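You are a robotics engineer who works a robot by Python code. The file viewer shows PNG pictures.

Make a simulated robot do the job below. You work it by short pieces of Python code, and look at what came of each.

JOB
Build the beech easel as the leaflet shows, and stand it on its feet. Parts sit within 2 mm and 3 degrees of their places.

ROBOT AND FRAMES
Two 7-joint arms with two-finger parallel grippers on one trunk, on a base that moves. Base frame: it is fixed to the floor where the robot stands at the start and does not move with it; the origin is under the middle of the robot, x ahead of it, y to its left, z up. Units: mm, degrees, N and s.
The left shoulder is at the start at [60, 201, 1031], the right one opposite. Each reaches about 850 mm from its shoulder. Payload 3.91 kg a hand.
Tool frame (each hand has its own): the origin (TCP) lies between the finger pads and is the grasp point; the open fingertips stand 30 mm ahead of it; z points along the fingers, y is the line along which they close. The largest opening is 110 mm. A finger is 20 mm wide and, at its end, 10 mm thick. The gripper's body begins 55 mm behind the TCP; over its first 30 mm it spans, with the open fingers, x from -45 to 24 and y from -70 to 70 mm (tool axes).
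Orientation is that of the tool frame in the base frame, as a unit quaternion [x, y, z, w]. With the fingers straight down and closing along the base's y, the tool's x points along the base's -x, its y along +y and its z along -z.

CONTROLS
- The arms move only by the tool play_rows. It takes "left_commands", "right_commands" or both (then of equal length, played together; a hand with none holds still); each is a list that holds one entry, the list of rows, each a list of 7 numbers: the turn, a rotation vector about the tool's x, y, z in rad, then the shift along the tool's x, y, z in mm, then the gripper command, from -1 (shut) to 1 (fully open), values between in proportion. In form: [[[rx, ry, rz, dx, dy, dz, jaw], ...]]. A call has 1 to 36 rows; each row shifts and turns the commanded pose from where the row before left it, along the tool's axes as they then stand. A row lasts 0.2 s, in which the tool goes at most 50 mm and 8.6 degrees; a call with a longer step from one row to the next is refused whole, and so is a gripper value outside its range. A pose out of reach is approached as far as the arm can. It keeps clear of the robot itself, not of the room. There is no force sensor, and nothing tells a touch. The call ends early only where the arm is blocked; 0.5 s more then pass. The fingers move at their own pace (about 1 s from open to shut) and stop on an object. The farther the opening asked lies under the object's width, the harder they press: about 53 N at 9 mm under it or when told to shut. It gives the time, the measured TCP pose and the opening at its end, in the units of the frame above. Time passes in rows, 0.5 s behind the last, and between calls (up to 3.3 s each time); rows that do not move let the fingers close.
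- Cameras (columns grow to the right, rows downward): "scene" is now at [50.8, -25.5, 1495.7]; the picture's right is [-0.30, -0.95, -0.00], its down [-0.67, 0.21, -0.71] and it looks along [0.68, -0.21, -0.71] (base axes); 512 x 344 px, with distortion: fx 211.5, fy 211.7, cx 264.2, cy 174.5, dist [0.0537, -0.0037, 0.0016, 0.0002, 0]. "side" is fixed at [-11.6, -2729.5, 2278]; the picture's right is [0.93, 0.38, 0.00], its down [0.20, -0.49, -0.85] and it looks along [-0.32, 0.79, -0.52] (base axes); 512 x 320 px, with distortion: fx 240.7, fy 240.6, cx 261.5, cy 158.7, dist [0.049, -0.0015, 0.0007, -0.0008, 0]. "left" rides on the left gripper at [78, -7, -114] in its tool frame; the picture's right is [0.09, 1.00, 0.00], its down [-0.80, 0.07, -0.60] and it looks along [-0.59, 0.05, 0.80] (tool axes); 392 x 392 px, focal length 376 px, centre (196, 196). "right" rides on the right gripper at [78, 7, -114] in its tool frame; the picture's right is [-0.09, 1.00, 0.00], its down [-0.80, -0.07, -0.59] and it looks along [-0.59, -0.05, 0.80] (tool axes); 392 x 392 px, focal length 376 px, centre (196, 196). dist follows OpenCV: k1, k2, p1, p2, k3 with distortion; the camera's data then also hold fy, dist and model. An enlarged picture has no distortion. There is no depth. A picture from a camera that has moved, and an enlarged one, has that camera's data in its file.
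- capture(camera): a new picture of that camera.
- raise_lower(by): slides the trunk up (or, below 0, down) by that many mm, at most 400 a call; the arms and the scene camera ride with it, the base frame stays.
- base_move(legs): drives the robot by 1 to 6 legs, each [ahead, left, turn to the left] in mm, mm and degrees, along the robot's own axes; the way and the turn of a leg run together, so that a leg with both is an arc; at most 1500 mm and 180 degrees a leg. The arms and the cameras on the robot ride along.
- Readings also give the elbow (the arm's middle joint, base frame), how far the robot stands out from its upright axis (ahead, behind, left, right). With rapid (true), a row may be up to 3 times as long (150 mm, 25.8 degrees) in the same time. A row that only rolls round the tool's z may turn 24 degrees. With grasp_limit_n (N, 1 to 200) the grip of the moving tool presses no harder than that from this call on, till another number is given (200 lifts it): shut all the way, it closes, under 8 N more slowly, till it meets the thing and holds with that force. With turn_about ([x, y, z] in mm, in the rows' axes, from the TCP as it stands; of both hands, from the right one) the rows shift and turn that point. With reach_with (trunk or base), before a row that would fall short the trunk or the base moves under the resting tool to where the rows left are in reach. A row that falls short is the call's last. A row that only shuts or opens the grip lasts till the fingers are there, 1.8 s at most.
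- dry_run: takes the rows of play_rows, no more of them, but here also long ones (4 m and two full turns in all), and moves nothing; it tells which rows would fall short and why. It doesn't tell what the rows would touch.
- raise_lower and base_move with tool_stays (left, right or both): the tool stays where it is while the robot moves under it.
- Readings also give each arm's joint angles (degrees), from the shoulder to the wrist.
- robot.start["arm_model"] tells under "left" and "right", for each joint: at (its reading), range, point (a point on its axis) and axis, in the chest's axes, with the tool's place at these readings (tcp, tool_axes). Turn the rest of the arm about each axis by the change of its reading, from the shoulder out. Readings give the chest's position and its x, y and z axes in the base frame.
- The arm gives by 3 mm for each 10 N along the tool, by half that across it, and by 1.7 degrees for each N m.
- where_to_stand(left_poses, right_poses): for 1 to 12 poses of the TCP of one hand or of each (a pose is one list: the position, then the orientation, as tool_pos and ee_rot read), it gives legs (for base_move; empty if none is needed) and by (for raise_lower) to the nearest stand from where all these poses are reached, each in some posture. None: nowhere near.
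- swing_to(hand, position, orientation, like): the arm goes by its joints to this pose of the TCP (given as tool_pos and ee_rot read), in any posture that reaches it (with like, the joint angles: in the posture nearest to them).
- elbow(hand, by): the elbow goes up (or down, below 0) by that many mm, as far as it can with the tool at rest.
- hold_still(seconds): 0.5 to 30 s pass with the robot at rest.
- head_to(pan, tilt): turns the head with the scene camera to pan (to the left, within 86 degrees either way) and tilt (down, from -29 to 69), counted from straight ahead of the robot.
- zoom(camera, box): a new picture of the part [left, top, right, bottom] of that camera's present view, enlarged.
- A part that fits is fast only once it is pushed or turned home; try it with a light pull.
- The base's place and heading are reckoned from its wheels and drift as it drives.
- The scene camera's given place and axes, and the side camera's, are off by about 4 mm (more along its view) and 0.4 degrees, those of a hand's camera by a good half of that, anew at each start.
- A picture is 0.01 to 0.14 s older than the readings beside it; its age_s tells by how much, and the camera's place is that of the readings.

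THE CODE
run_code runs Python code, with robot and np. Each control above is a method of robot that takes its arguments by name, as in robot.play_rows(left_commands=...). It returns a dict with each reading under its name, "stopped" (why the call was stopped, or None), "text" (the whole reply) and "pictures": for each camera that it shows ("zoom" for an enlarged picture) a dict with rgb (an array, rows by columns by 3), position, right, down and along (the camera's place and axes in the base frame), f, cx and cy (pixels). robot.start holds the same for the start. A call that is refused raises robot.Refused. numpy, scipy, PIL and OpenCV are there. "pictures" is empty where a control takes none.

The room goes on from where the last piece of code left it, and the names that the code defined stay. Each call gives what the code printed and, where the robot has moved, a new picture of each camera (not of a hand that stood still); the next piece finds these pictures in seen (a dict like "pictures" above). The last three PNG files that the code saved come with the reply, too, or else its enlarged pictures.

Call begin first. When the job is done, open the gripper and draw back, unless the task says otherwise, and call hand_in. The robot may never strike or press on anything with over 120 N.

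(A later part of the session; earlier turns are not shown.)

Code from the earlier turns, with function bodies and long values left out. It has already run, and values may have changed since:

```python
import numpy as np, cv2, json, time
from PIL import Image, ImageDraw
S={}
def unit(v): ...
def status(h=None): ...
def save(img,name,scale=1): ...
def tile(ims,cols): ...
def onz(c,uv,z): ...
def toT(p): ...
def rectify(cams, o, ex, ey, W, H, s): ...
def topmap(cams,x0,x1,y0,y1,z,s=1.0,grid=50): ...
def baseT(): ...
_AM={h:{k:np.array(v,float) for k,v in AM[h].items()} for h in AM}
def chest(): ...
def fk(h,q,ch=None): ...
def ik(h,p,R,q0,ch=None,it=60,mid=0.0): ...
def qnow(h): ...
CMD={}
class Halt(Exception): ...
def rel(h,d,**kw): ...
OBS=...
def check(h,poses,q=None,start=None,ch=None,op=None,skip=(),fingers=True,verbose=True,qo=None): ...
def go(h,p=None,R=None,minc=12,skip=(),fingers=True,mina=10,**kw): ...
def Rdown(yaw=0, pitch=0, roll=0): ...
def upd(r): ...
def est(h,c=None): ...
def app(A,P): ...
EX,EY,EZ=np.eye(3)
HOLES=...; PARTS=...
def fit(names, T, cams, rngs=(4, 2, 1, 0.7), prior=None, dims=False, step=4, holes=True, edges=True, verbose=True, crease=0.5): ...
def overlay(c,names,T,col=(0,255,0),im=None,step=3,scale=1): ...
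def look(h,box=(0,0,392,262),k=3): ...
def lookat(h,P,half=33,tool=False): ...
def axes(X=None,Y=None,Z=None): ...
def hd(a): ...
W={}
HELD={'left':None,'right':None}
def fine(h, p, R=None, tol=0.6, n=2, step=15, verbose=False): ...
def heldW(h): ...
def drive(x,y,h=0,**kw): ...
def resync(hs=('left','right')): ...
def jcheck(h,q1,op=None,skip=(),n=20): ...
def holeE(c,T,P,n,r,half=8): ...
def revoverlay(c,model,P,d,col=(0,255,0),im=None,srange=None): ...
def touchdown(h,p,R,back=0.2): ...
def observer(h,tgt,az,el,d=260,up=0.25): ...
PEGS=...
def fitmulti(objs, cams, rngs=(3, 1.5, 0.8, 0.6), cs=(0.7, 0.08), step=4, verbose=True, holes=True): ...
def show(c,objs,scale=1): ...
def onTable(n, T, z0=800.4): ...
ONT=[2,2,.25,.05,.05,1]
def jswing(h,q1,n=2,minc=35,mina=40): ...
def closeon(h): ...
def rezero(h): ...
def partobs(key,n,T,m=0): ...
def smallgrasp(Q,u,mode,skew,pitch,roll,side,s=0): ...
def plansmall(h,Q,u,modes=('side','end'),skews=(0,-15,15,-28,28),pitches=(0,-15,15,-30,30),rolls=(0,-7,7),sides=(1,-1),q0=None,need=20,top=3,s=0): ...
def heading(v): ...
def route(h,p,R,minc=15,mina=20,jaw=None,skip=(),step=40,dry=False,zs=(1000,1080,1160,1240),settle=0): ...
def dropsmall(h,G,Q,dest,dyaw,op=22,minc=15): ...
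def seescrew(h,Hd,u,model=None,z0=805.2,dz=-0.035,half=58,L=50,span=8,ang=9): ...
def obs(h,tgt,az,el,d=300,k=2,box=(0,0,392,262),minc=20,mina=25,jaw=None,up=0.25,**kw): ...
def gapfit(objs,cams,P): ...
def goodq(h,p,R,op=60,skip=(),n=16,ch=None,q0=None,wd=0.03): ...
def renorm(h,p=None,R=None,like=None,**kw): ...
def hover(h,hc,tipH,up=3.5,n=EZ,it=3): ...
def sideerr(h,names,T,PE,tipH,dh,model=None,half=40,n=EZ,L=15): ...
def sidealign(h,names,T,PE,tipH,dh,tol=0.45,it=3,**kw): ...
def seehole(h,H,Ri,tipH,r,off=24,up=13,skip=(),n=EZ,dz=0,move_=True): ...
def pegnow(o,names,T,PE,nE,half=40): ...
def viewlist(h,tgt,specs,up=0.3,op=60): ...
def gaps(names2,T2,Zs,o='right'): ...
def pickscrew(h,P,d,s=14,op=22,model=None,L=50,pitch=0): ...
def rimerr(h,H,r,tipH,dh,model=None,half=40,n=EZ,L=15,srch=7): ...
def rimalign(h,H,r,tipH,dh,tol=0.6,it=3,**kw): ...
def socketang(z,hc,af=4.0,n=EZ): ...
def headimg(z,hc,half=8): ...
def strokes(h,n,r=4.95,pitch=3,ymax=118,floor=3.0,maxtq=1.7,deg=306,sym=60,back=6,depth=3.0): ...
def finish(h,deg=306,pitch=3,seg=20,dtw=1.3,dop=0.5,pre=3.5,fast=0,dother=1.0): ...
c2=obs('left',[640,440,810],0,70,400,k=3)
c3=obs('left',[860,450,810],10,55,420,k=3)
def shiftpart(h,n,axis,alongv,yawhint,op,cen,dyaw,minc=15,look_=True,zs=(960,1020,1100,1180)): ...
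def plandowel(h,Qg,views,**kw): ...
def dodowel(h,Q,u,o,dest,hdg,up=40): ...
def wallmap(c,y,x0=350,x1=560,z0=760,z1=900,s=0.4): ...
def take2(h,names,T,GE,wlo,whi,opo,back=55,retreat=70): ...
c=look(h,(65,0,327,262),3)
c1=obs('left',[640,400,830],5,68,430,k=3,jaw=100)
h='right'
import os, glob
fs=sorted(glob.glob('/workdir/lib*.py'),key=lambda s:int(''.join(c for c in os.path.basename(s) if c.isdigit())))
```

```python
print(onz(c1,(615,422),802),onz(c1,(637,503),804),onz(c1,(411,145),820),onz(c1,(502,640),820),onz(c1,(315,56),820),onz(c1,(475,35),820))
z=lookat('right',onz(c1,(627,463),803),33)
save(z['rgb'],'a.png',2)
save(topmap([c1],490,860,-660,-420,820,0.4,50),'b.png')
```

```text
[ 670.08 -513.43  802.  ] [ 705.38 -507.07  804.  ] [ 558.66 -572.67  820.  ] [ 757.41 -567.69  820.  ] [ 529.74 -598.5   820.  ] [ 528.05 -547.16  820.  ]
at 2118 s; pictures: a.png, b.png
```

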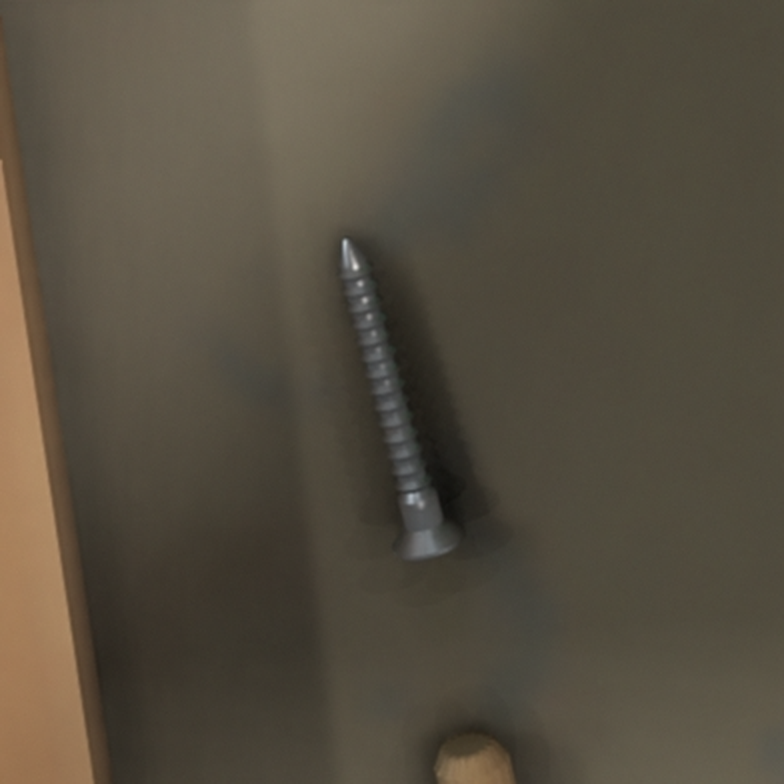

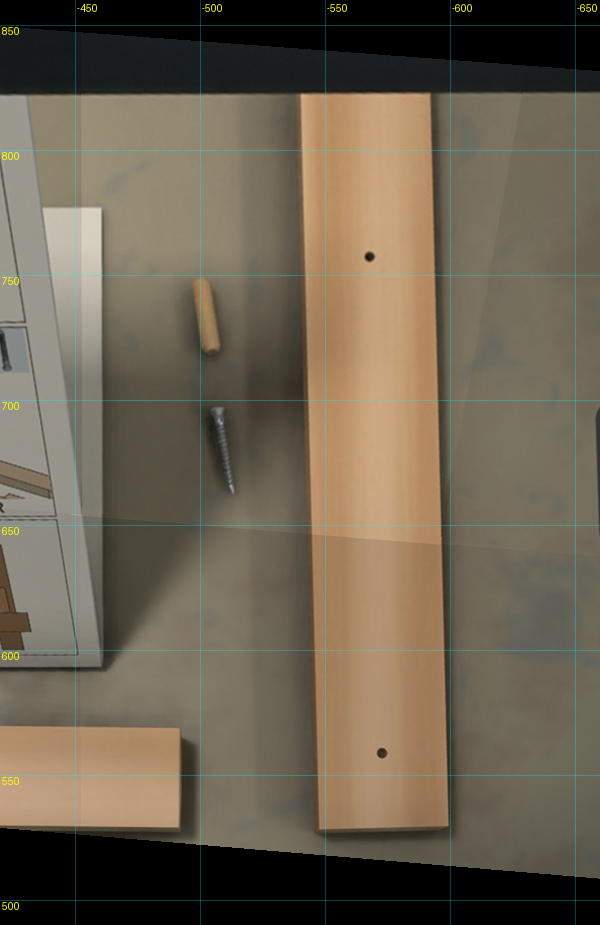

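```python
A_=onz(z,(346/2,237/2),801.2);B_=onz(z,(430/2,543/2),804.2);print(A_,B_,np.linalg.norm(A_-B_))
u=unit(A_-B_);v=unit(np.cross(EZ,u));s=0.05
im=rectify([z],B_-u*3-v*6,u,v,900,240,s);im=Image.fromarray(im);d=ImageDraw.Draw(im,'RGBA')
for t in range(0,41,5): d.line([((t+3)/s,0),((t+3)/s,30)],fill=(255,255,0,255));d.text(((t+3)/s+2,2),str(t))
for t in range(-4,5,2): d.line([(0,(t+6)/s),(900,(t+6)/s)],fill=(0,255,255,60))
im.save('a.png')
for az,el,dd,tg in [(0,65,380,[850,-600,818]),(10,60,380,[850,-590,818]),(15,55,400,[850,-580,818]),(0,55,420,[840,-590,818])]:
    p,R=observer('right',tg,az,el,dd,0.25)
    try: print(az,el,p,route('right',p,R,minc=20,jaw=60,dry=True)[1].round())
    except Halt as e: print(az,el,e)
```

```text
[ 670.94 -513.22  801.2 ] [ 704.1  -507.04  804.2 ] 33.86126283199885
0 65 no route (np.False_, 41.09689806520589, 'leaf:f', 132.57626399347558)
10 60 no route (np.False_, 31.858481439479128, 'leaf:f', 142.51175676738285)
15 55 no route (np.False_, 51.97013843616192, 'leaf:f', 180.47129727581222)
0 55 no route (np.False_, 39.72168569405176, 'leaf:f', 172.36719678050707)
at 2118 s; pictures: a.png
```

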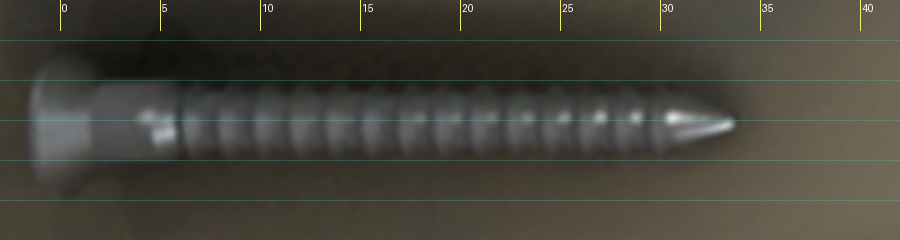

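```python
WS=[([(0,3.7),(0.4,3.7),(2.4,2.0)],(2,)),([(2.6,2.0),(7,2.0)],(0,1)),([(8,1.8),(29,1.8)],(0,1)),([(31,1.5),(35,0.2)],(0,))]
print(_AM['right']['range'])
for o in goodq('right',*CMD['right'])[:4]: print(o[1].round(),o[2])
p,R=observer('right',[850,-590,818],0,60,380,0.25);print(p)
for o in goodq('right',p,R)[:4]: print(o[1].round(),o[2])
print(chest()[0],fk('right',qnow('right'))[2])
```

```text
[[-129.  129.]
 [ -84.  118.]
 [-147.  147.]
 [   2.  152.]
 [-164.  164.]
 [-115.  115.]
 [-172.  172.]]
[ 46.  20.  62. 107. -37.  78.  29.] (118.56861164175422, 'lamp:85')
[ 38.  16.  50. 107. -32.  75.  25.] (138.75032161593768, 'lamp:85')
[ 53.  28.  75. 107. -44.  83.  36.] (91.50933727548977, 'lamp:85')
[ 26.  14.  36. 107. -28.  73.  21.] (150.2681019387532, 'leaf:f')
[ 752.28 -583.05 1047.97]
[ 30.  42.  40.  73. -49.  71.  16.] (71.40408039031412, 'leaf:27')
[ 21.  38.  23.  73. -37.  66.  10.] (71.40310245271895, 'leaf:27')
[ 20.  38.  22.  73. -37.  66.   9.] (71.40657593927307, 'leaf:27')
[ 34.  45.  50.  73. -56.  75.  19.] (71.40266436109242, 'leaf:27')
[ 175.84 -269.81 1116.5 ] [[ 234.24 -415.52  965.7 ]
 [ 234.06 -470.61 1117.  ]
 [ 257.19 -454.74 1214.36]
 [ 311.29 -417.56 1441.69]
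 [ 395.28 -446.97 1396.32]
 [ 573.57 -509.32 1299.87]
 [ 568.43 -509.66 1230.06]]
at 2118 s; pictures: none, as the robot has not moved
```

```python
r=upd(robot.elbow(hand='right',by=-130));print(r['stopped'],qnow('right'),toT(S['right_elbow']));resync(('right',))
c2=obs('right',[850,-590,818],0,60,380,k=3,jaw=70)
print(qnow('right'));save(c2['rgb'],'a.png')
```

```text
None [120.8 -70.6  68.6 107.   49.5  89.1 -55.7] [ 398.72 -251.93 1318.4 ]
Traceback (most recent call last):
  File "code227", line 2, in <module>
    c2=obs('right',[850,-590,818],0,60,380,k=3,jaw=70)
  File "code118", line 2, in obs
    p,R=observer(h,tgt,az,el,d,up);route(h,p,R,minc=minc,mina=mina,settle=2,jaw=jaw,**kw);rezero(h);return look(h,box,k)
                                   ~~~~~^^^^^^^^^^^^^^^^^^^^^^^^^^^^^^^^^^^^^^^^^^^^^^^^^
Halt: no route (np.False_, 32.263724909785935, 'leaf:f', 85.27602677344797)
at 2120 s; pictures: scene, side
```

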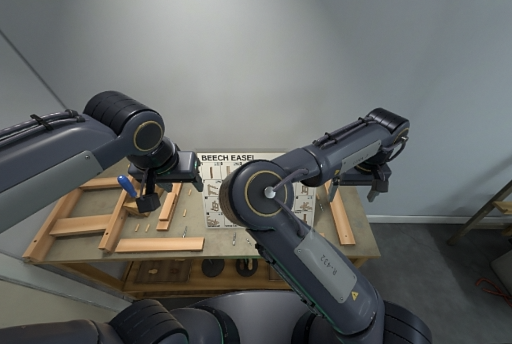

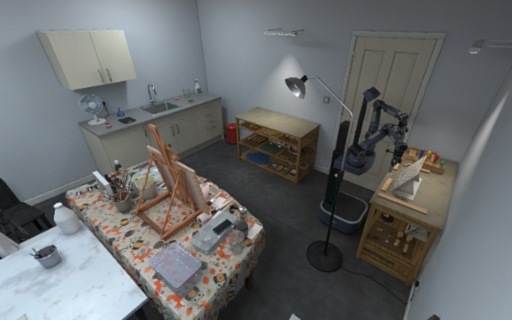

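```python
p,R=CMD['right']
for like in ([115,-32,99,107,12,67,-19],[80,15,100,107,-35,85,30],[46,20,62,107,-37,78,29],[26,14,36,107,-28,73,21]):
    q,e=ik('right',p,R,like);print(q.round(),round(e,1),fk('right',q)[2][3].round())
q,e=ik('right',p,R,[26,14,36,107,-28,73,21]);print(jcheck('right',q,n=40))
q0=qnow('right')
for t in np.linspace(0,1,6): print(fk('right',q0+(q-q0)*t)[0].round())
```

```text
[116. -32.  99. 107.  12.  67. -19.] 0.0 [ 312. -417. 1442.]
[ 52.  25.  72. 107. -42.  81.  34.] 0.0 [ 322. -682. 1366.]
[ 46.  20.  62. 107. -37.  77.  29.] 0.0 [ 314. -659. 1387.]
[ 26.  14.  36. 107. -28.  72.  21.] 0.1 [ 304. -616. 1414.]
((150.94382439962715, 'leaf:f'), 76.46912644398645, np.float64(1095.1234647795388))
[ 558. -510. 1096.]
[ 524. -502. 1177.]
[ 494. -521. 1210.]
[ 492. -544. 1199.]
[ 519. -546. 1156.]
[ 559. -511. 1095.]
at 2120 s; pictures: none, as the robot has not moved
```

```python
jswing('right',q,n=3)
c2=obs('right',[850,-590,818],0,60,380,k=3,jaw=70)
print(qnow('right'));save(c2['rgb'],'a.png')
```

```text
jswing (150.94382439962715, 'leaf:f') arm 76 zmin 1095
swing right err [-0.42 -0.17  0.25] [ 0.1  -0.13  0.16] J [ 85.9 -39.8  57.7 107.   20.6  82.4 -26.9] elbow [ 214.91 -357.18 1434.  ]
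swing right err [-1.19  0.36  0.32] [-0.11 -0.34 -0.26] J [ 60.2 -16.   47.9 107.4  -1.1  77.4  -6. ] elbow [ 188.82 -505.89 1452.3 ]
swing right err [-1.22 -0.58 -0.21] [0.07 0.1  0.09] J [ 26.5  13.   35.9 107.3 -28.2  72.3  20.7] elbow [ 300.61 -620.21 1416.5 ]
[ 23.2  38.8  28.1  73.9 -40.4  66.8  11.9]
at 2127 s; pictures: scene, right, side, a.png
```

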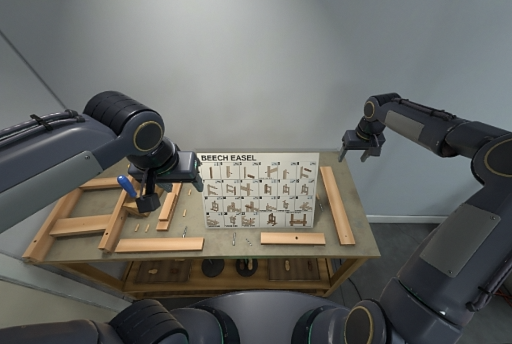

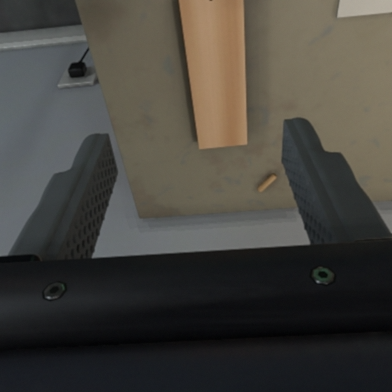

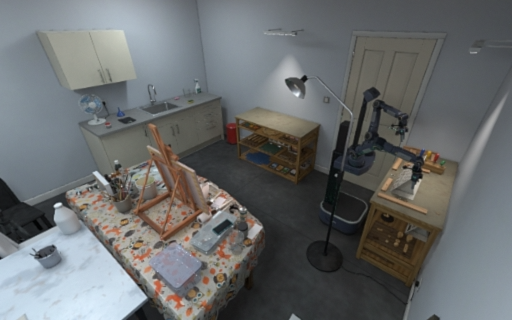

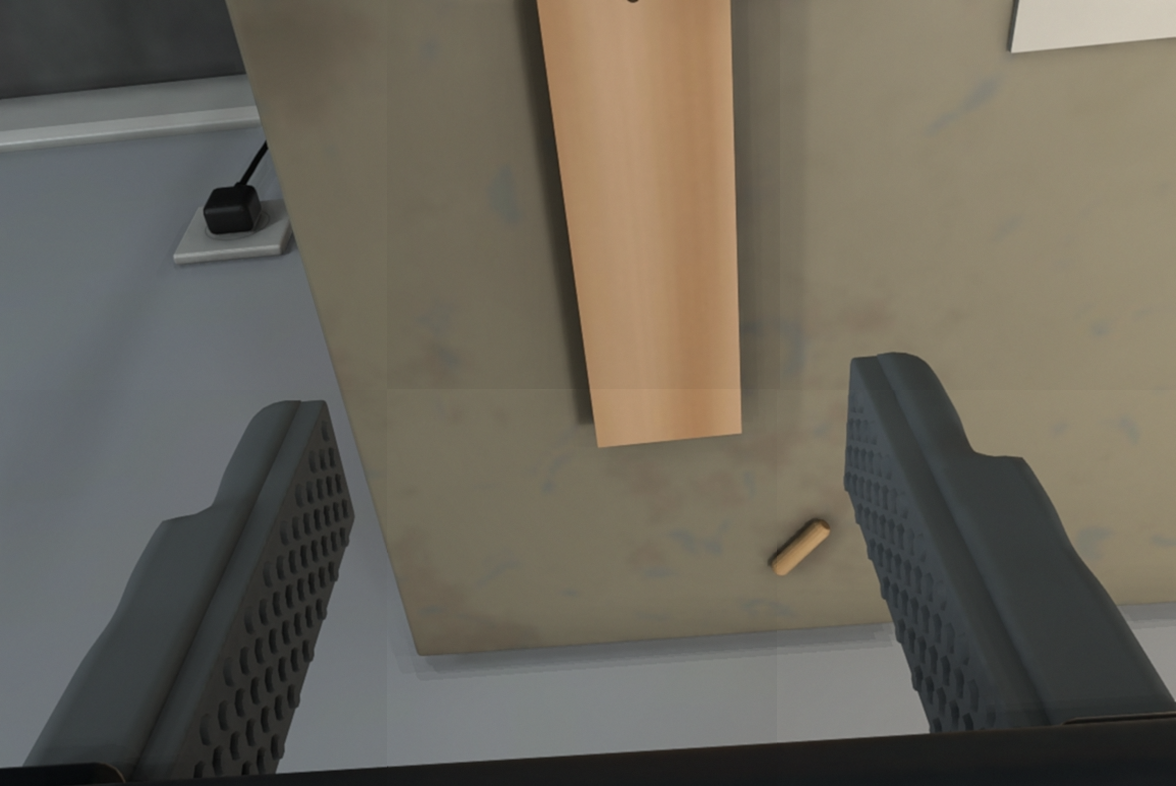

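```python
print(onz(c2,(598,447),818.4),onz(c2,(741,433),818.4),onz(c2,(800,548),804.4))
# mast lies front down: Y_E (back) = up, Z_E along +x
PARTS['MA']=[[-26,-28,80],[26,-10,460]];HOLES['MA']=[((0,-10,110),(0,1,0),2.15),((0,-10,310),(0,1,0),2.15)]
Rm=axes(Y=EZ,Z=hd(1.45));T0=(np.array([558.7,-572.7,818.4])-Rm@np.array([0,-10,110.]),Rm)
Tm=fit('MA',T0,[c1,c2],rngs=(5,3,1.5,.8),prior=[5,5,1,.1,.1,2],dims=True,holes=False)
save(tile([overlay(c1,'MA',Tm),overlay(c2,'MA',Tm)],2),'a.png',0.7)
for P in [(0,-10,110),(0,-10,310)]: print(holeE(c1,Tm,P,(0,1,0),2.15))
```

```text
[ 909.86 -589.75  818.4 ] [ 908.72 -537.99  818.4 ] [ 980.05 -512.01  804.4 ]
fit ['MA'] d [ 0.95 -1.08  1.01 -0.   -0.04  0.01] sd [0.21 0.1  0.81 0.1  0.09 0.02] n 215 med 0.03 inl 0.98 dims [ 50.    21.32 377.67]
(array([  1.04, -10.  , 109.44]), np.float64(1.83), 1.0)
(array([  0.98, -10.  , 308.3 ]), np.float64(1.49), 1.0)
at 2127 s; pictures: a.png
```

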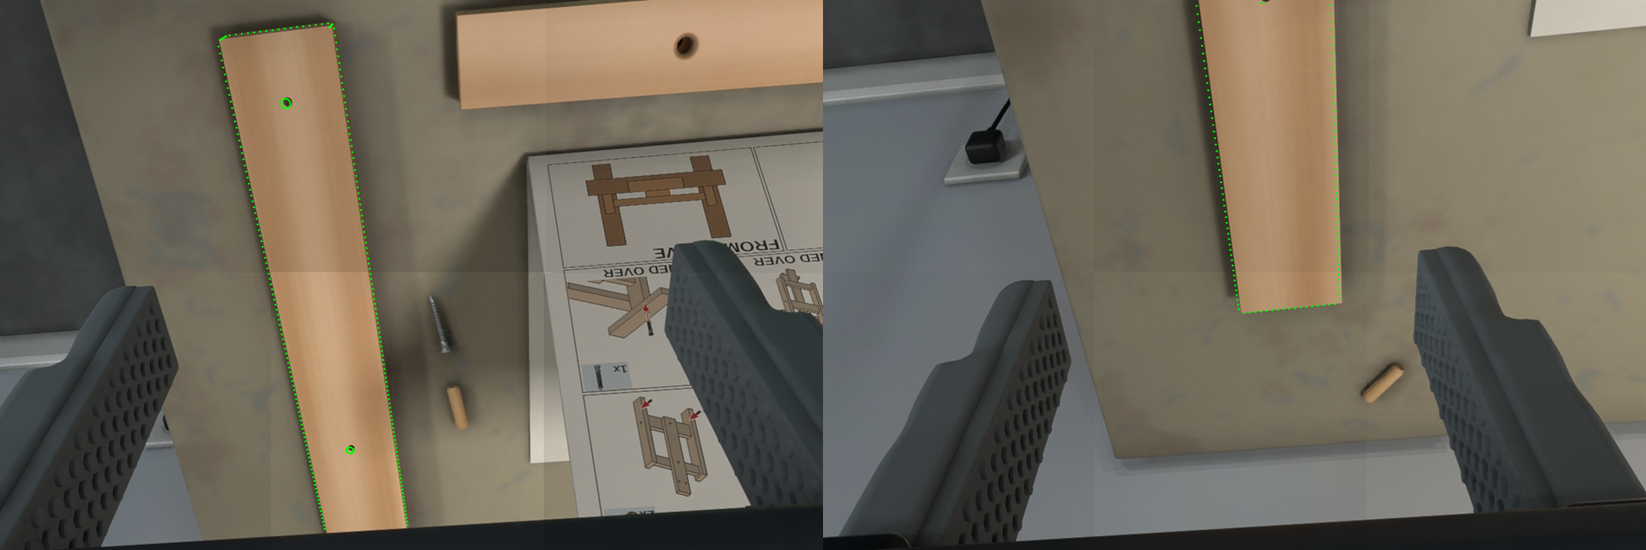

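```python
W['MA']=onTable('MA',T0);partobs('MA','MA',W['MA'])
p,R=observer('right',[688,-510,803],25,62,290,0.3);route('right',p,R,minc=15,jaw=30,settle=2);rezero('right')
P1,d1,z=seescrew('right',[705,-507],[-35,-6.4],model=WS,z0=804.1,dz=-0.062,half=45,L=35,span=5,ang=6)
print(P1,d1,heading(d1));save(revoverlay(z,WS,P1,d1),'a.png',2)
o=plansmall('right',P1+d1*14,d1,modes=('side',),skews=(0,10,15,20,25),pitches=(-35,-25,25,35),rolls=(0,),top=6)
save(look('right',k=2)['rgb'],'b.png')
```

```text
fitrev d [-0.19  0.01 -0.05 -0.04 -0.34] sd [0.12 0.07 0.2  0.19 0.22] n 131 med 0.14 inl 0.68
[ 703.81 -507.24  804.05] [-0.98 -0.17 -0.06] -169.97774734761464
  plan ['side', 20, 25, 0, 1, 33.0] clear 6 leaf:12 [ 27.  51.  13. 104. -73.   9.  17.]
  plan ['side', 20, 35, 0, 1, 33.0] clear 6 MA:f [ 15.  51.  -9. 109. -62. -17.  11.]
  plan ['side', 20, -25, 0, -1, 33.0] clear 6 leaf:30 [ 16.  50.  -1. 104.   5.   3. 124.]
  plan ['side', 20, -35, 0, -1, 33.0] clear 6 MA:f [ 36.  53.  19. 109.  14.  -7. 102.]
at 2129 s; pictures: scene, right, side, a.png, b.png
```

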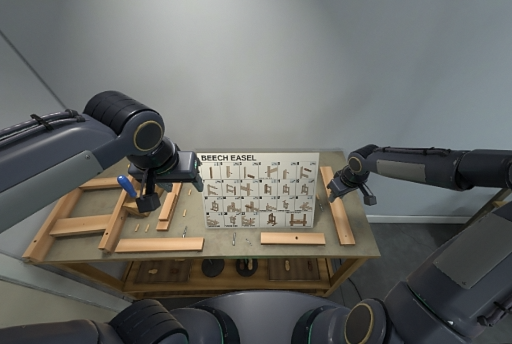

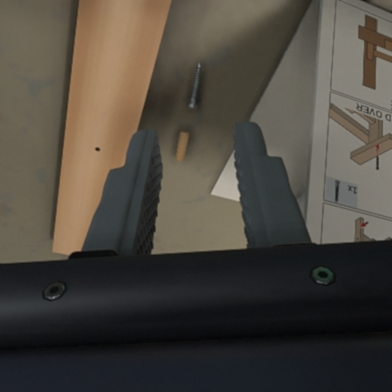

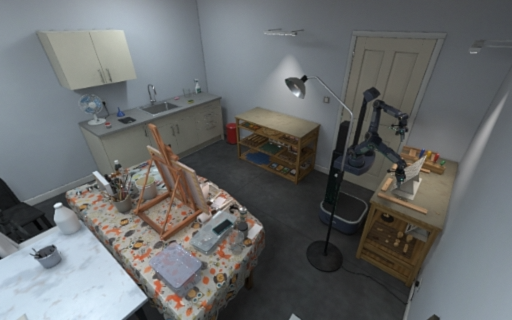

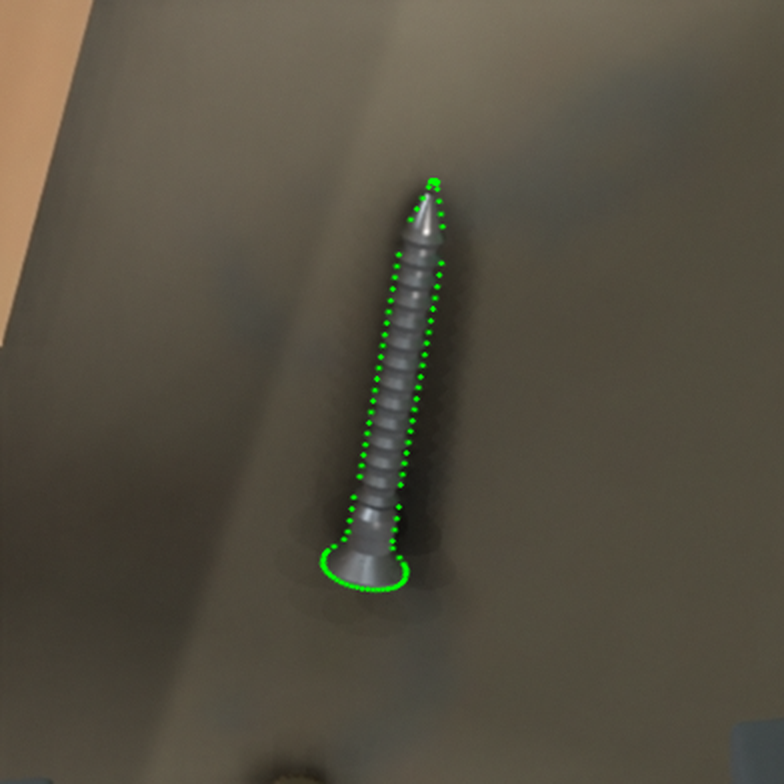

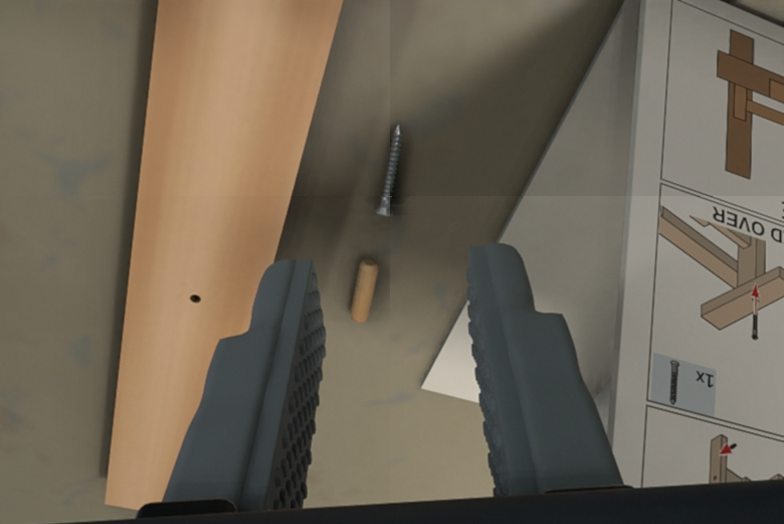

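```python
WS=[([(0,3.7),(0.4,3.7),(2.4,1.95)],(2,)),([(2.6,1.95),(6.5,1.95)],(0,1)),([(7.5,1.7),(29,1.7)],(0,1)),([(30.2,1.6),(34.3,0.2)],(0,))];WL=34.3
p,R=smallgrasp(P1+d1*15,d1,'side',18,32,0,1)
o=check('right',[(p+[0,0,45],R),(p,R)],op=18,skip=('table',))
print(o[-1][3])
```

```text
chk [ 683. -513.  876.] ikerr 0.2 clear 17 leaf:12 arm 279 [ 20.  43.   3. 110. -72.  -3.  21.]
chk [ 683. -513.  831.] ikerr 0.1 clear 4 leaf:12 arm 279 [ 11.  51. -11. 108. -62. -14.  16.]
[ 10.98  50.95 -11.01 108.18 -62.12 -14.46  15.63]
at 2129 s; pictures: none, as the robot has not moved
```

```python
p,R=smallgrasp(P1+d1*15,d1,'side',24,36,0,1)
o=check('right',[(p+[0,0,45],R),(p,R)],op=18,skip=('table',))
if o[-1][1][0]>7:
    route('right',p+[0,0,45],R,jaw=18,minc=10,settle=1);print(rezero('right'),qnow('right'))
    fine('right',p+[0,0,14],R)
    z=lookat('right',P1+d1*15,60);save(revoverlay(z,WS,P1,d1),'a.png',2)
```

```text
chk [ 681. -515.  876.] ikerr 0.2 clear 27 leaf:12 arm 279 [ 37.  45.  20. 110. -67.   1.   2.]
chk [ 681. -515.  831.] ikerr 0.2 clear 10 MA:f arm 279 [ 28.  51.   6. 108. -64. -10.   1.]
[ 1.06  0.31 -0.2 ] [ 35.1  45.   18.7 110.4 -66.2  -0.4   2.4]
at 2133 s; pictures: scene, right, side, a.png
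```

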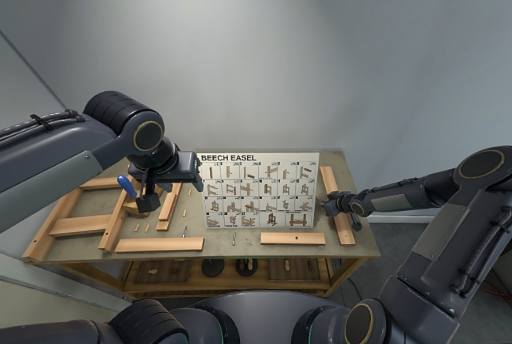

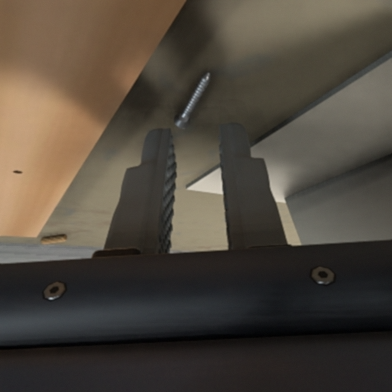

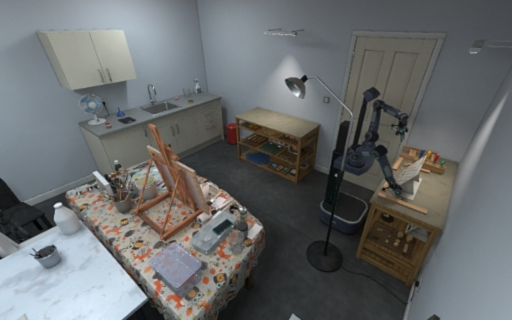

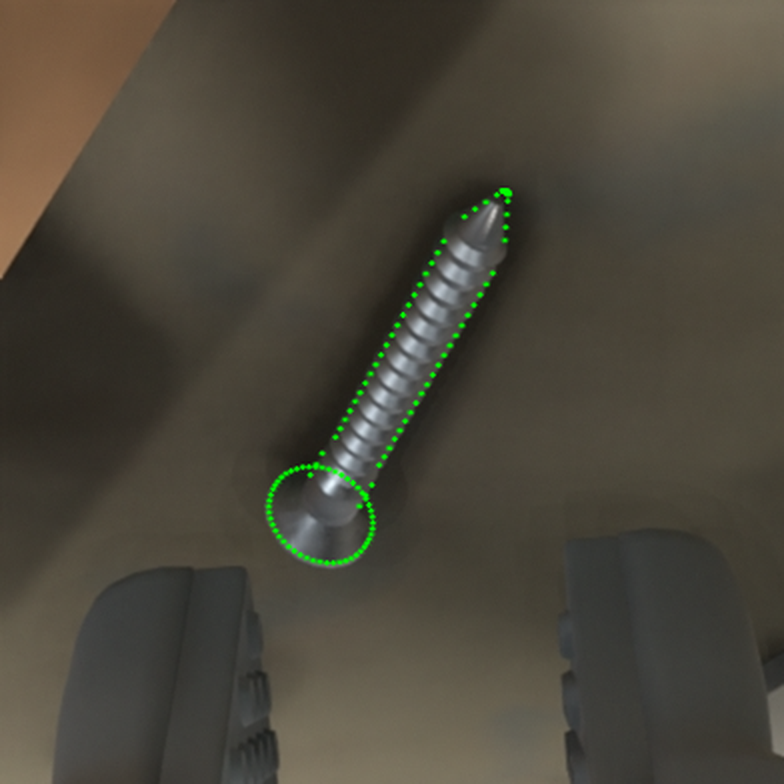

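```python
touchdown('right',p,R)
w=closeon('right');G1=est('right')
rel('right',[0,0,10],step=5,quiet=True);rel('right',[-8,-5,45],step=20,quiet=True,settle=1)
z=lookat('right',[8,0,28],60,tool=True);save(z['rgb'],'a.png',2);print(w,S['right_opening'])
```

```text
touch: travel 4 give 2.00 z-plan -0.50
xy err [ 0.76 -0.56 -0.4 ]
right opening 3.0
right opening 2.5
2.5 2.5
at 2145 s; pictures: scene, right, side, a.png
```

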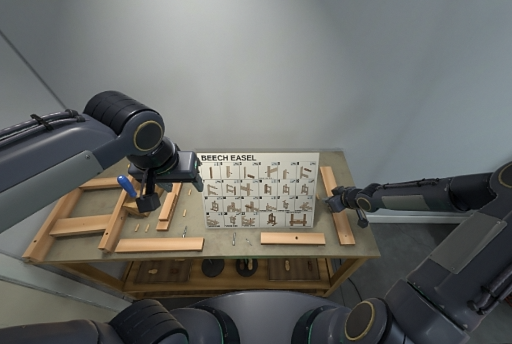

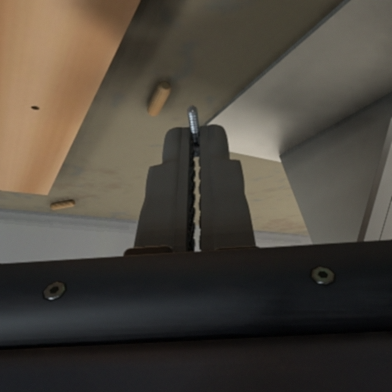

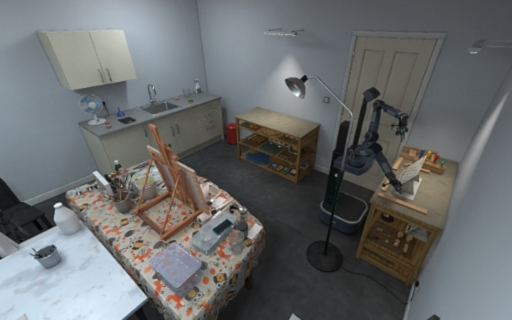

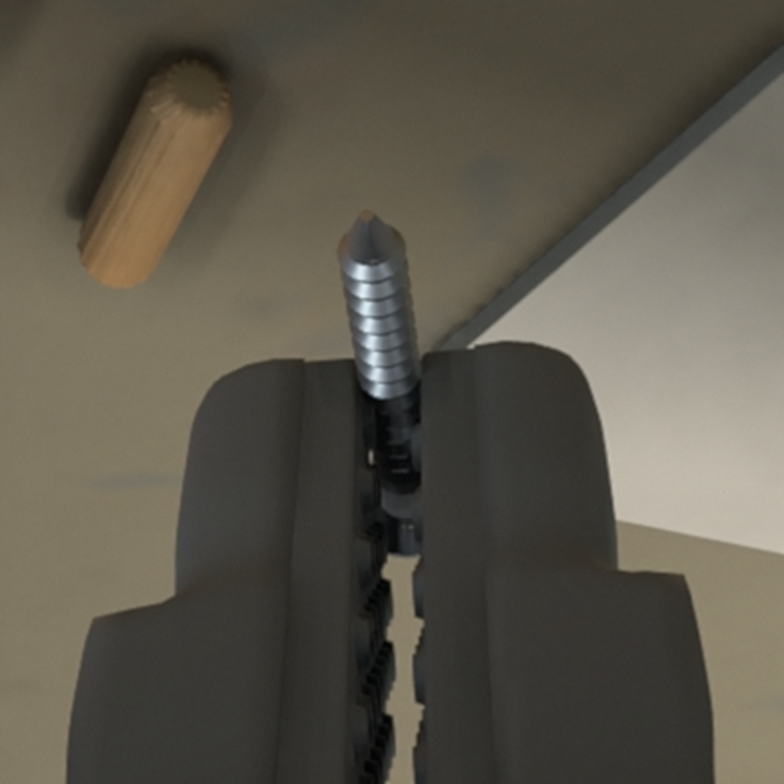

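```python
Q1=app(G1,[10,0,30]);Q1[2]=803
dy=-90-heading(G1[1][:,0]);print(dy)
rel('right',[-40,-20,60],quiet=True)
dropsmall('right',G1,Q1,(546,-100),dy,op=16)
z=lookat('right',[546,-100,803],60);save(z['rgb'],'a.png',2)
```

```text
56.24222963632309
right cmd [ 545.89 -109.44  899.91] err [ 5.15  0.55 -0.99] ang [ 0.08 -0.06 -0.15] open 2.5
right opening 16.1
at 2156 s; pictures: scene, right, side, a.png
```

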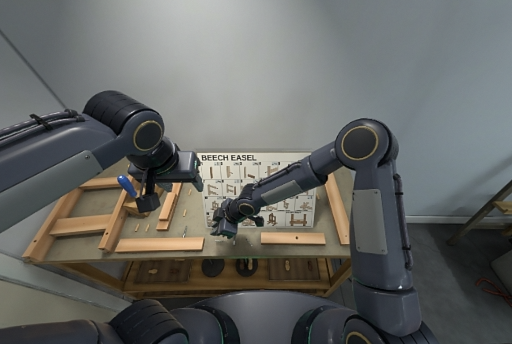

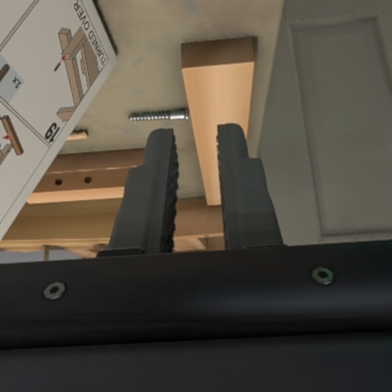

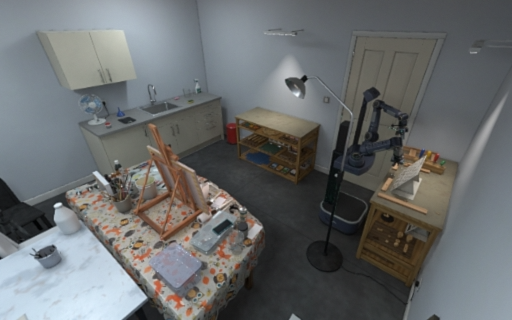

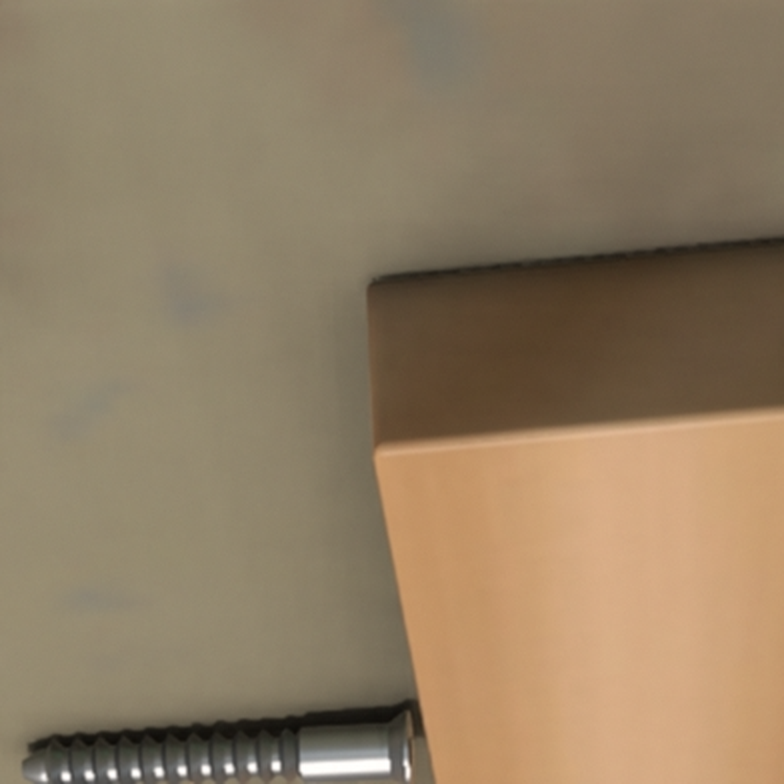

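```python
c=obs('right',[540,-165,803],20,78,330,k=3,jaw=60,up=0.3)
save(topmap([c],480,640,-280,-20,803,0.3,20),'a.png');print(qnow('right'))
```

```text
Traceback (most recent call last):
  File "code236", line 1, in <module>
    c=obs('right',[540,-165,803],20,78,330,k=3,jaw=60,up=0.3)
  File "code118", line 2, in obs
    p,R=observer(h,tgt,az,el,d,up);route(h,p,R,minc=minc,mina=mina,settle=2,jaw=jaw,**kw);rezero(h);return look(h,box,k)
                                   ~~~~~^^^^^^^^^^^^^^^^^^^^^^^^^^^^^^^^^^^^^^^^^^^^^^^^^
Halt: no route (np.True_, 65.07697584917833, 'leaf:f', -4.143107972135667)
at 2156 s; pictures: none, as the robot has not moved
```

```python
route('left',[540,110,1200],Rdown(0,15),minc=30);print(qnow('left'))
c=obs('right',[540,-165,803],20,78,330,k=3,jaw=60,up=0.3)
save(topmap([c],480,640,-280,-20,803,0.3,20),'a.png');print(qnow('right'))
```

```text
[-18.7 -10.6 -28.7 100.7 -22.8  70.5  -8.5]
[-40.6  50.2   7.5  89.8 -17.8  63.4  39.1]
at 2161 s; pictures: scene, right, left, side, a.png
```

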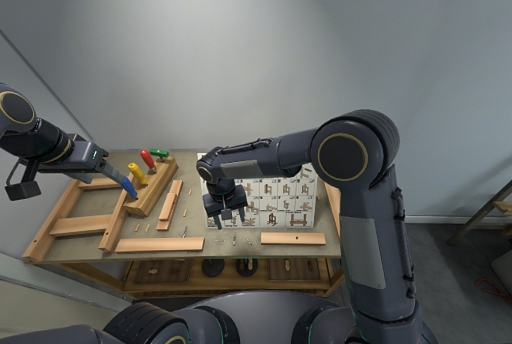

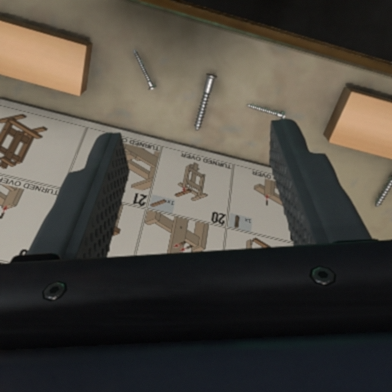

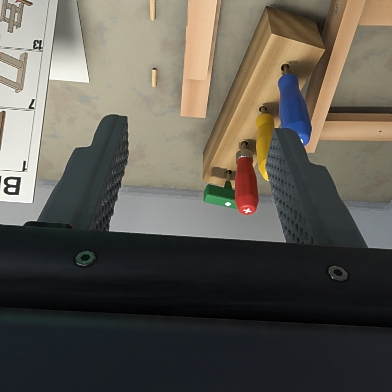

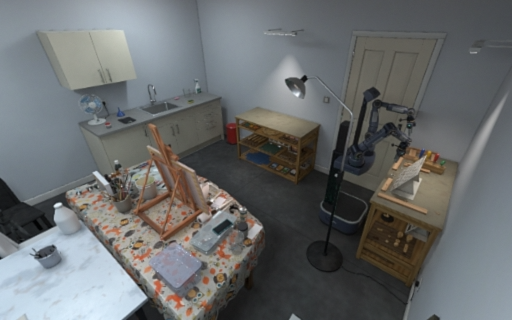

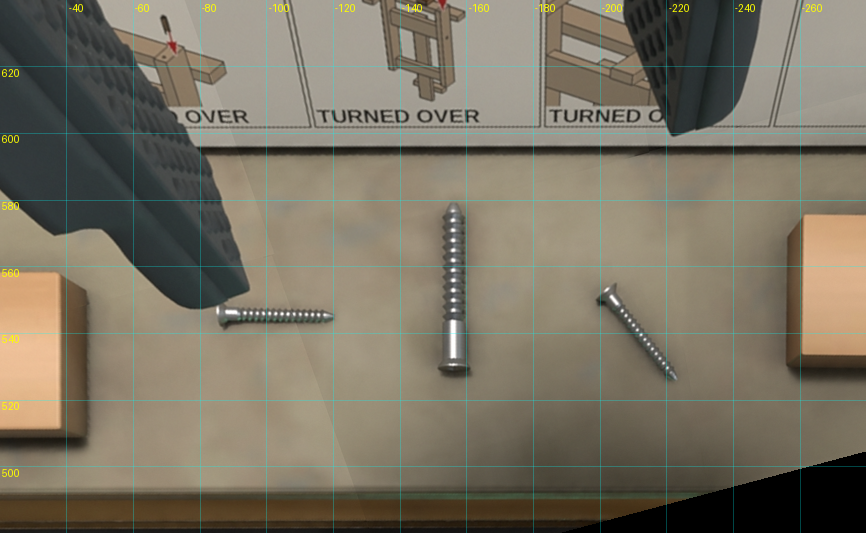

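```python
P2,d2,z=seescrew('right',[553,-201],[-27,-21],model=WS,z0=804.1,dz=-0.062,half=45,L=WL,span=5,ang=6)
print(P2,heading(d2));im=revoverlay(z,WS,P2,d2)
p,R=smallgrasp(P2+d2*17,d2,'side',0,0,0,1)
route('right',p+[0,0,40],R,jaw=18,minc=10,settle=1);rezero('right');touchdown('right',p,R)
w=closeon('right');G2=est('right')
rel('right',[0,0,10],step=5,quiet=True);rel('right',[-8,0,45],step=20,quiet=True,settle=1)
z=lookat('right',[0,0,28],60,tool=True);save(tile([im,z],2),'a.png')
if w>1.5:
    Q2=app(G2,[0,0,30]);Q2[2]=803
    dropsmall('right',G2,Q2,(514,-102),-90-heading(G2[1][:,0]),op=16)
    c=look('right',k=2);save(c['rgb'],'b.png')
```

```text
fitrev d [ 0.06 -0.05 -0.08  0.03  0.33] sd [0.07 0.07 0.2  0.2  0.23] n 127 med 0.20 inl 0.73
[ 552.81 -201.55  804.02] -141.79493979881582
touch: travel 4 give 1.77 z-plan -0.76
xy err [-0.49  0.1  -0.84]
right opening 2.2
right opening 2.3
right opening 16.0
at 2183 s; pictures: scene, right, side, a.png, b.png
```

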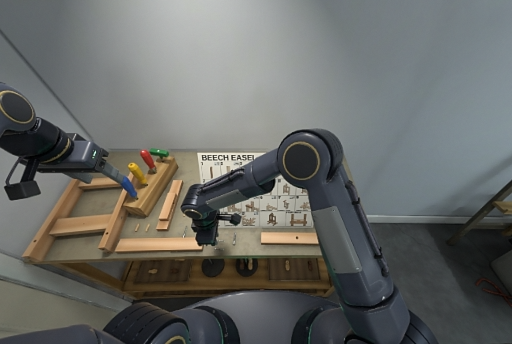

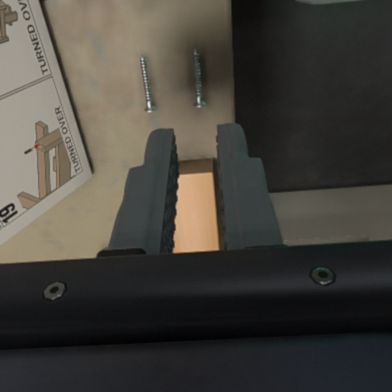

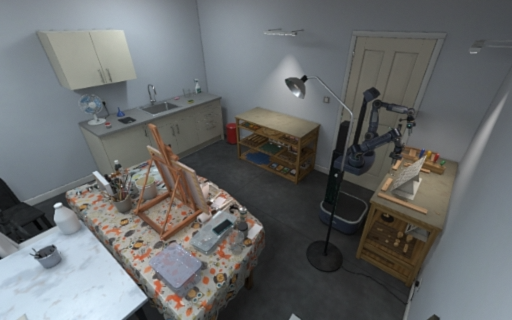

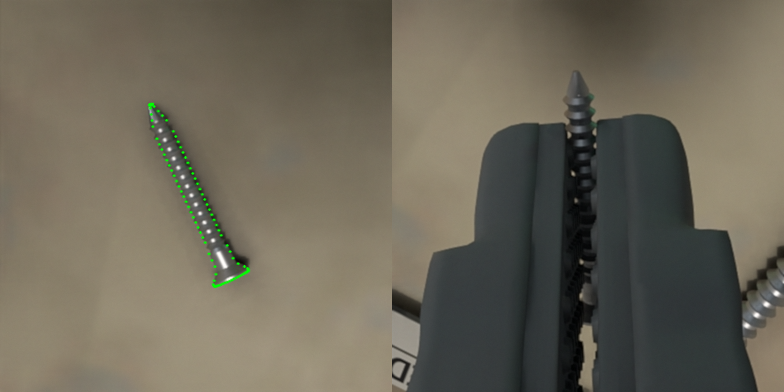

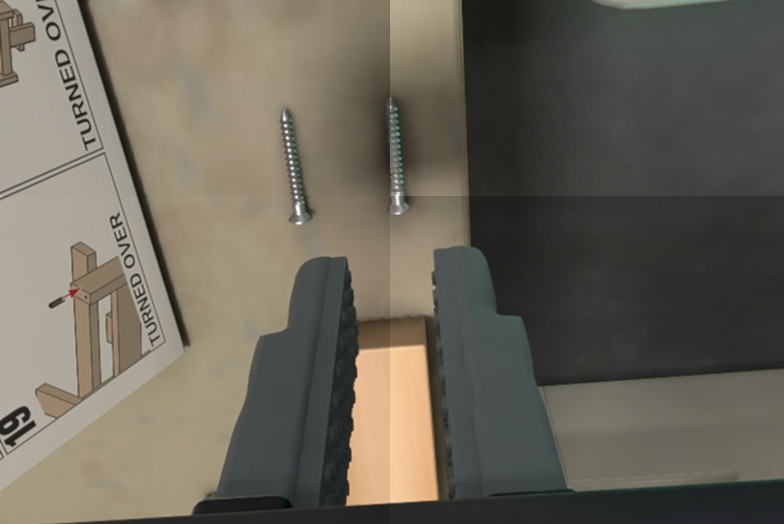

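```python
c3=obs('right',[600,-572,818],0,72,300,k=3,jaw=76,up=0.1)
PARTS['MA']=[[-26,-28,80],[26,-10,460]];HOLES['MA']=[((0,-10,110),(0,1,0),2.1),((0,-10,310),(0,1,0),2.1)]
Ts,cs=fitmulti([('MA',W['MA'],ONT)],[c1,c2,c3],rngs=(2,1,.7,.5))
save(show(cs[2],[('MA',Ts[0])]),'a.png');print(holeE(cs[2],Ts[0],(0,-10,110),(0,1,0),2.1,half=3))
fit('MA',Ts[0],cs,rngs=(1,.7,.5),prior=[1,1,.5,.1,.1,.3],dims=True,holes=False);
```

```text
obj ['MA'] d [ 0.14 -0.46  0.35 -0.    0.   -0.03] n 404 med 0.07 inl 0.85
  cams [[-0.25, 0.11, 0.08, 0.01, 0.0, 0.02], [0.2, -0.3, -1.63, -0.03, 0.05, -0.02], [0.03, 0.24, -1.22, 0.02, 0.03, 0.01]]
(array([  0.05, -10.  , 109.99]), np.float64(1.86), 1.0)
fit ['MA'] d [ 0.26  0.03 -1.32  0.07 -0.03  0.01] sd [0.14 0.03 0.25 0.1  0.06 0.01] n 352 med 0.03 inl 0.95 dims [ 52.28  19.78 379.99]
at 2187 s; pictures: scene, right, side, a.png
```

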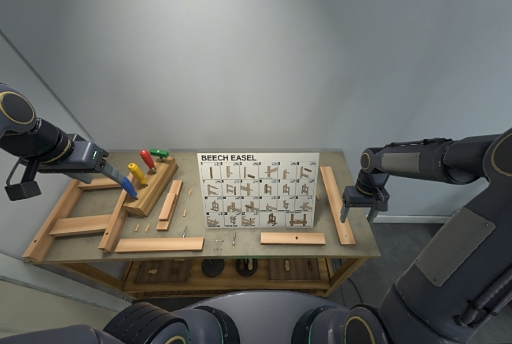

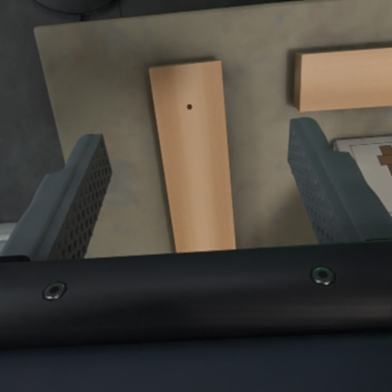

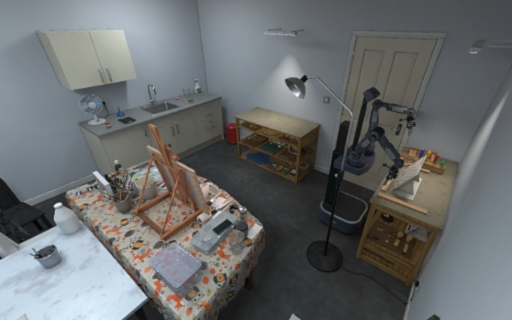

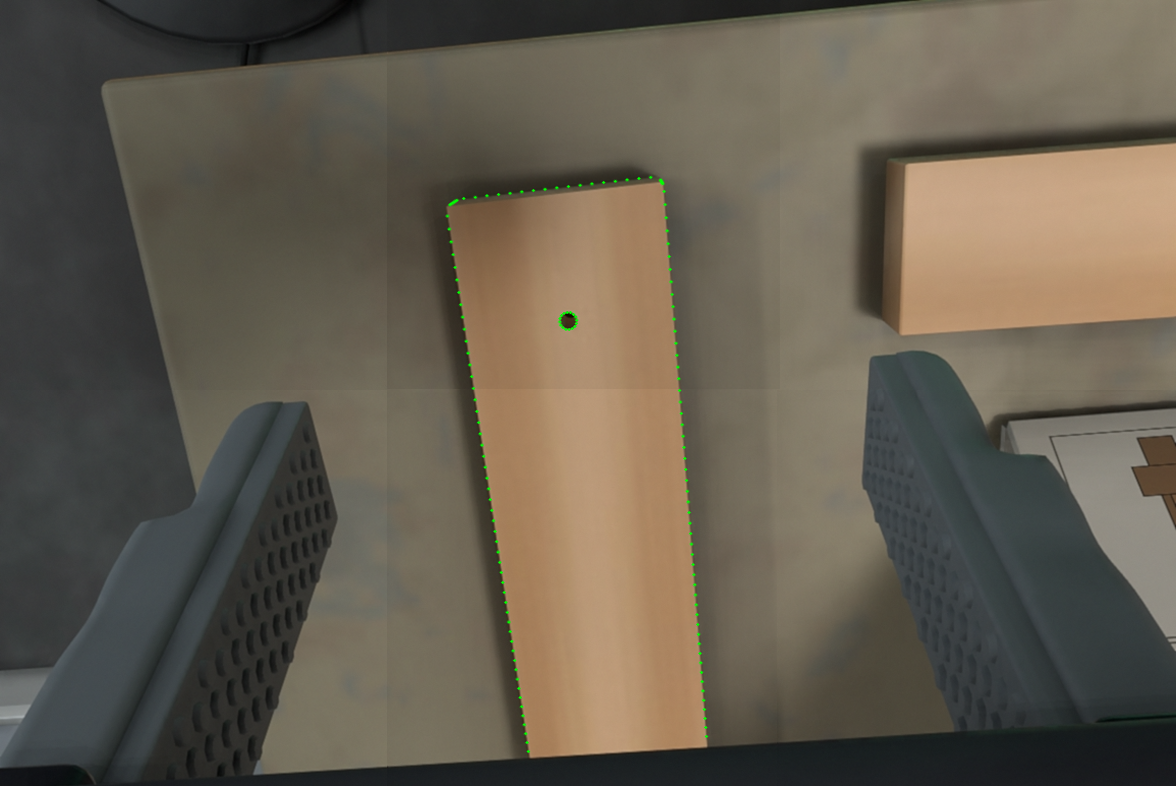

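```python
HOLES['MA']=[((0,-10,110),(0,1,0),1.9),((0,-10,310),(0,1,0),1.9)]
W['MA']=onTable('MA',Ts[0])
w=shiftpart('right','MA',2,296,0,72,None,0);print(w,HELD['right'][1],qnow('right'))
c=look('right',k=2);save(overlay(c,'MA',heldW('right')),'a.png')
```

```text
right opening 51.7
51.7 (array([296.58,   0.32,   5.84]), array([[-0.,  0., -1.],
       [ 1.,  0., -0.],
       [ 0., -1., -0.]])) [  8.3  53.   -4.5  74.  -20.6  51.2   0.3]
at 2197 s; pictures: scene, right, side, a.png
```

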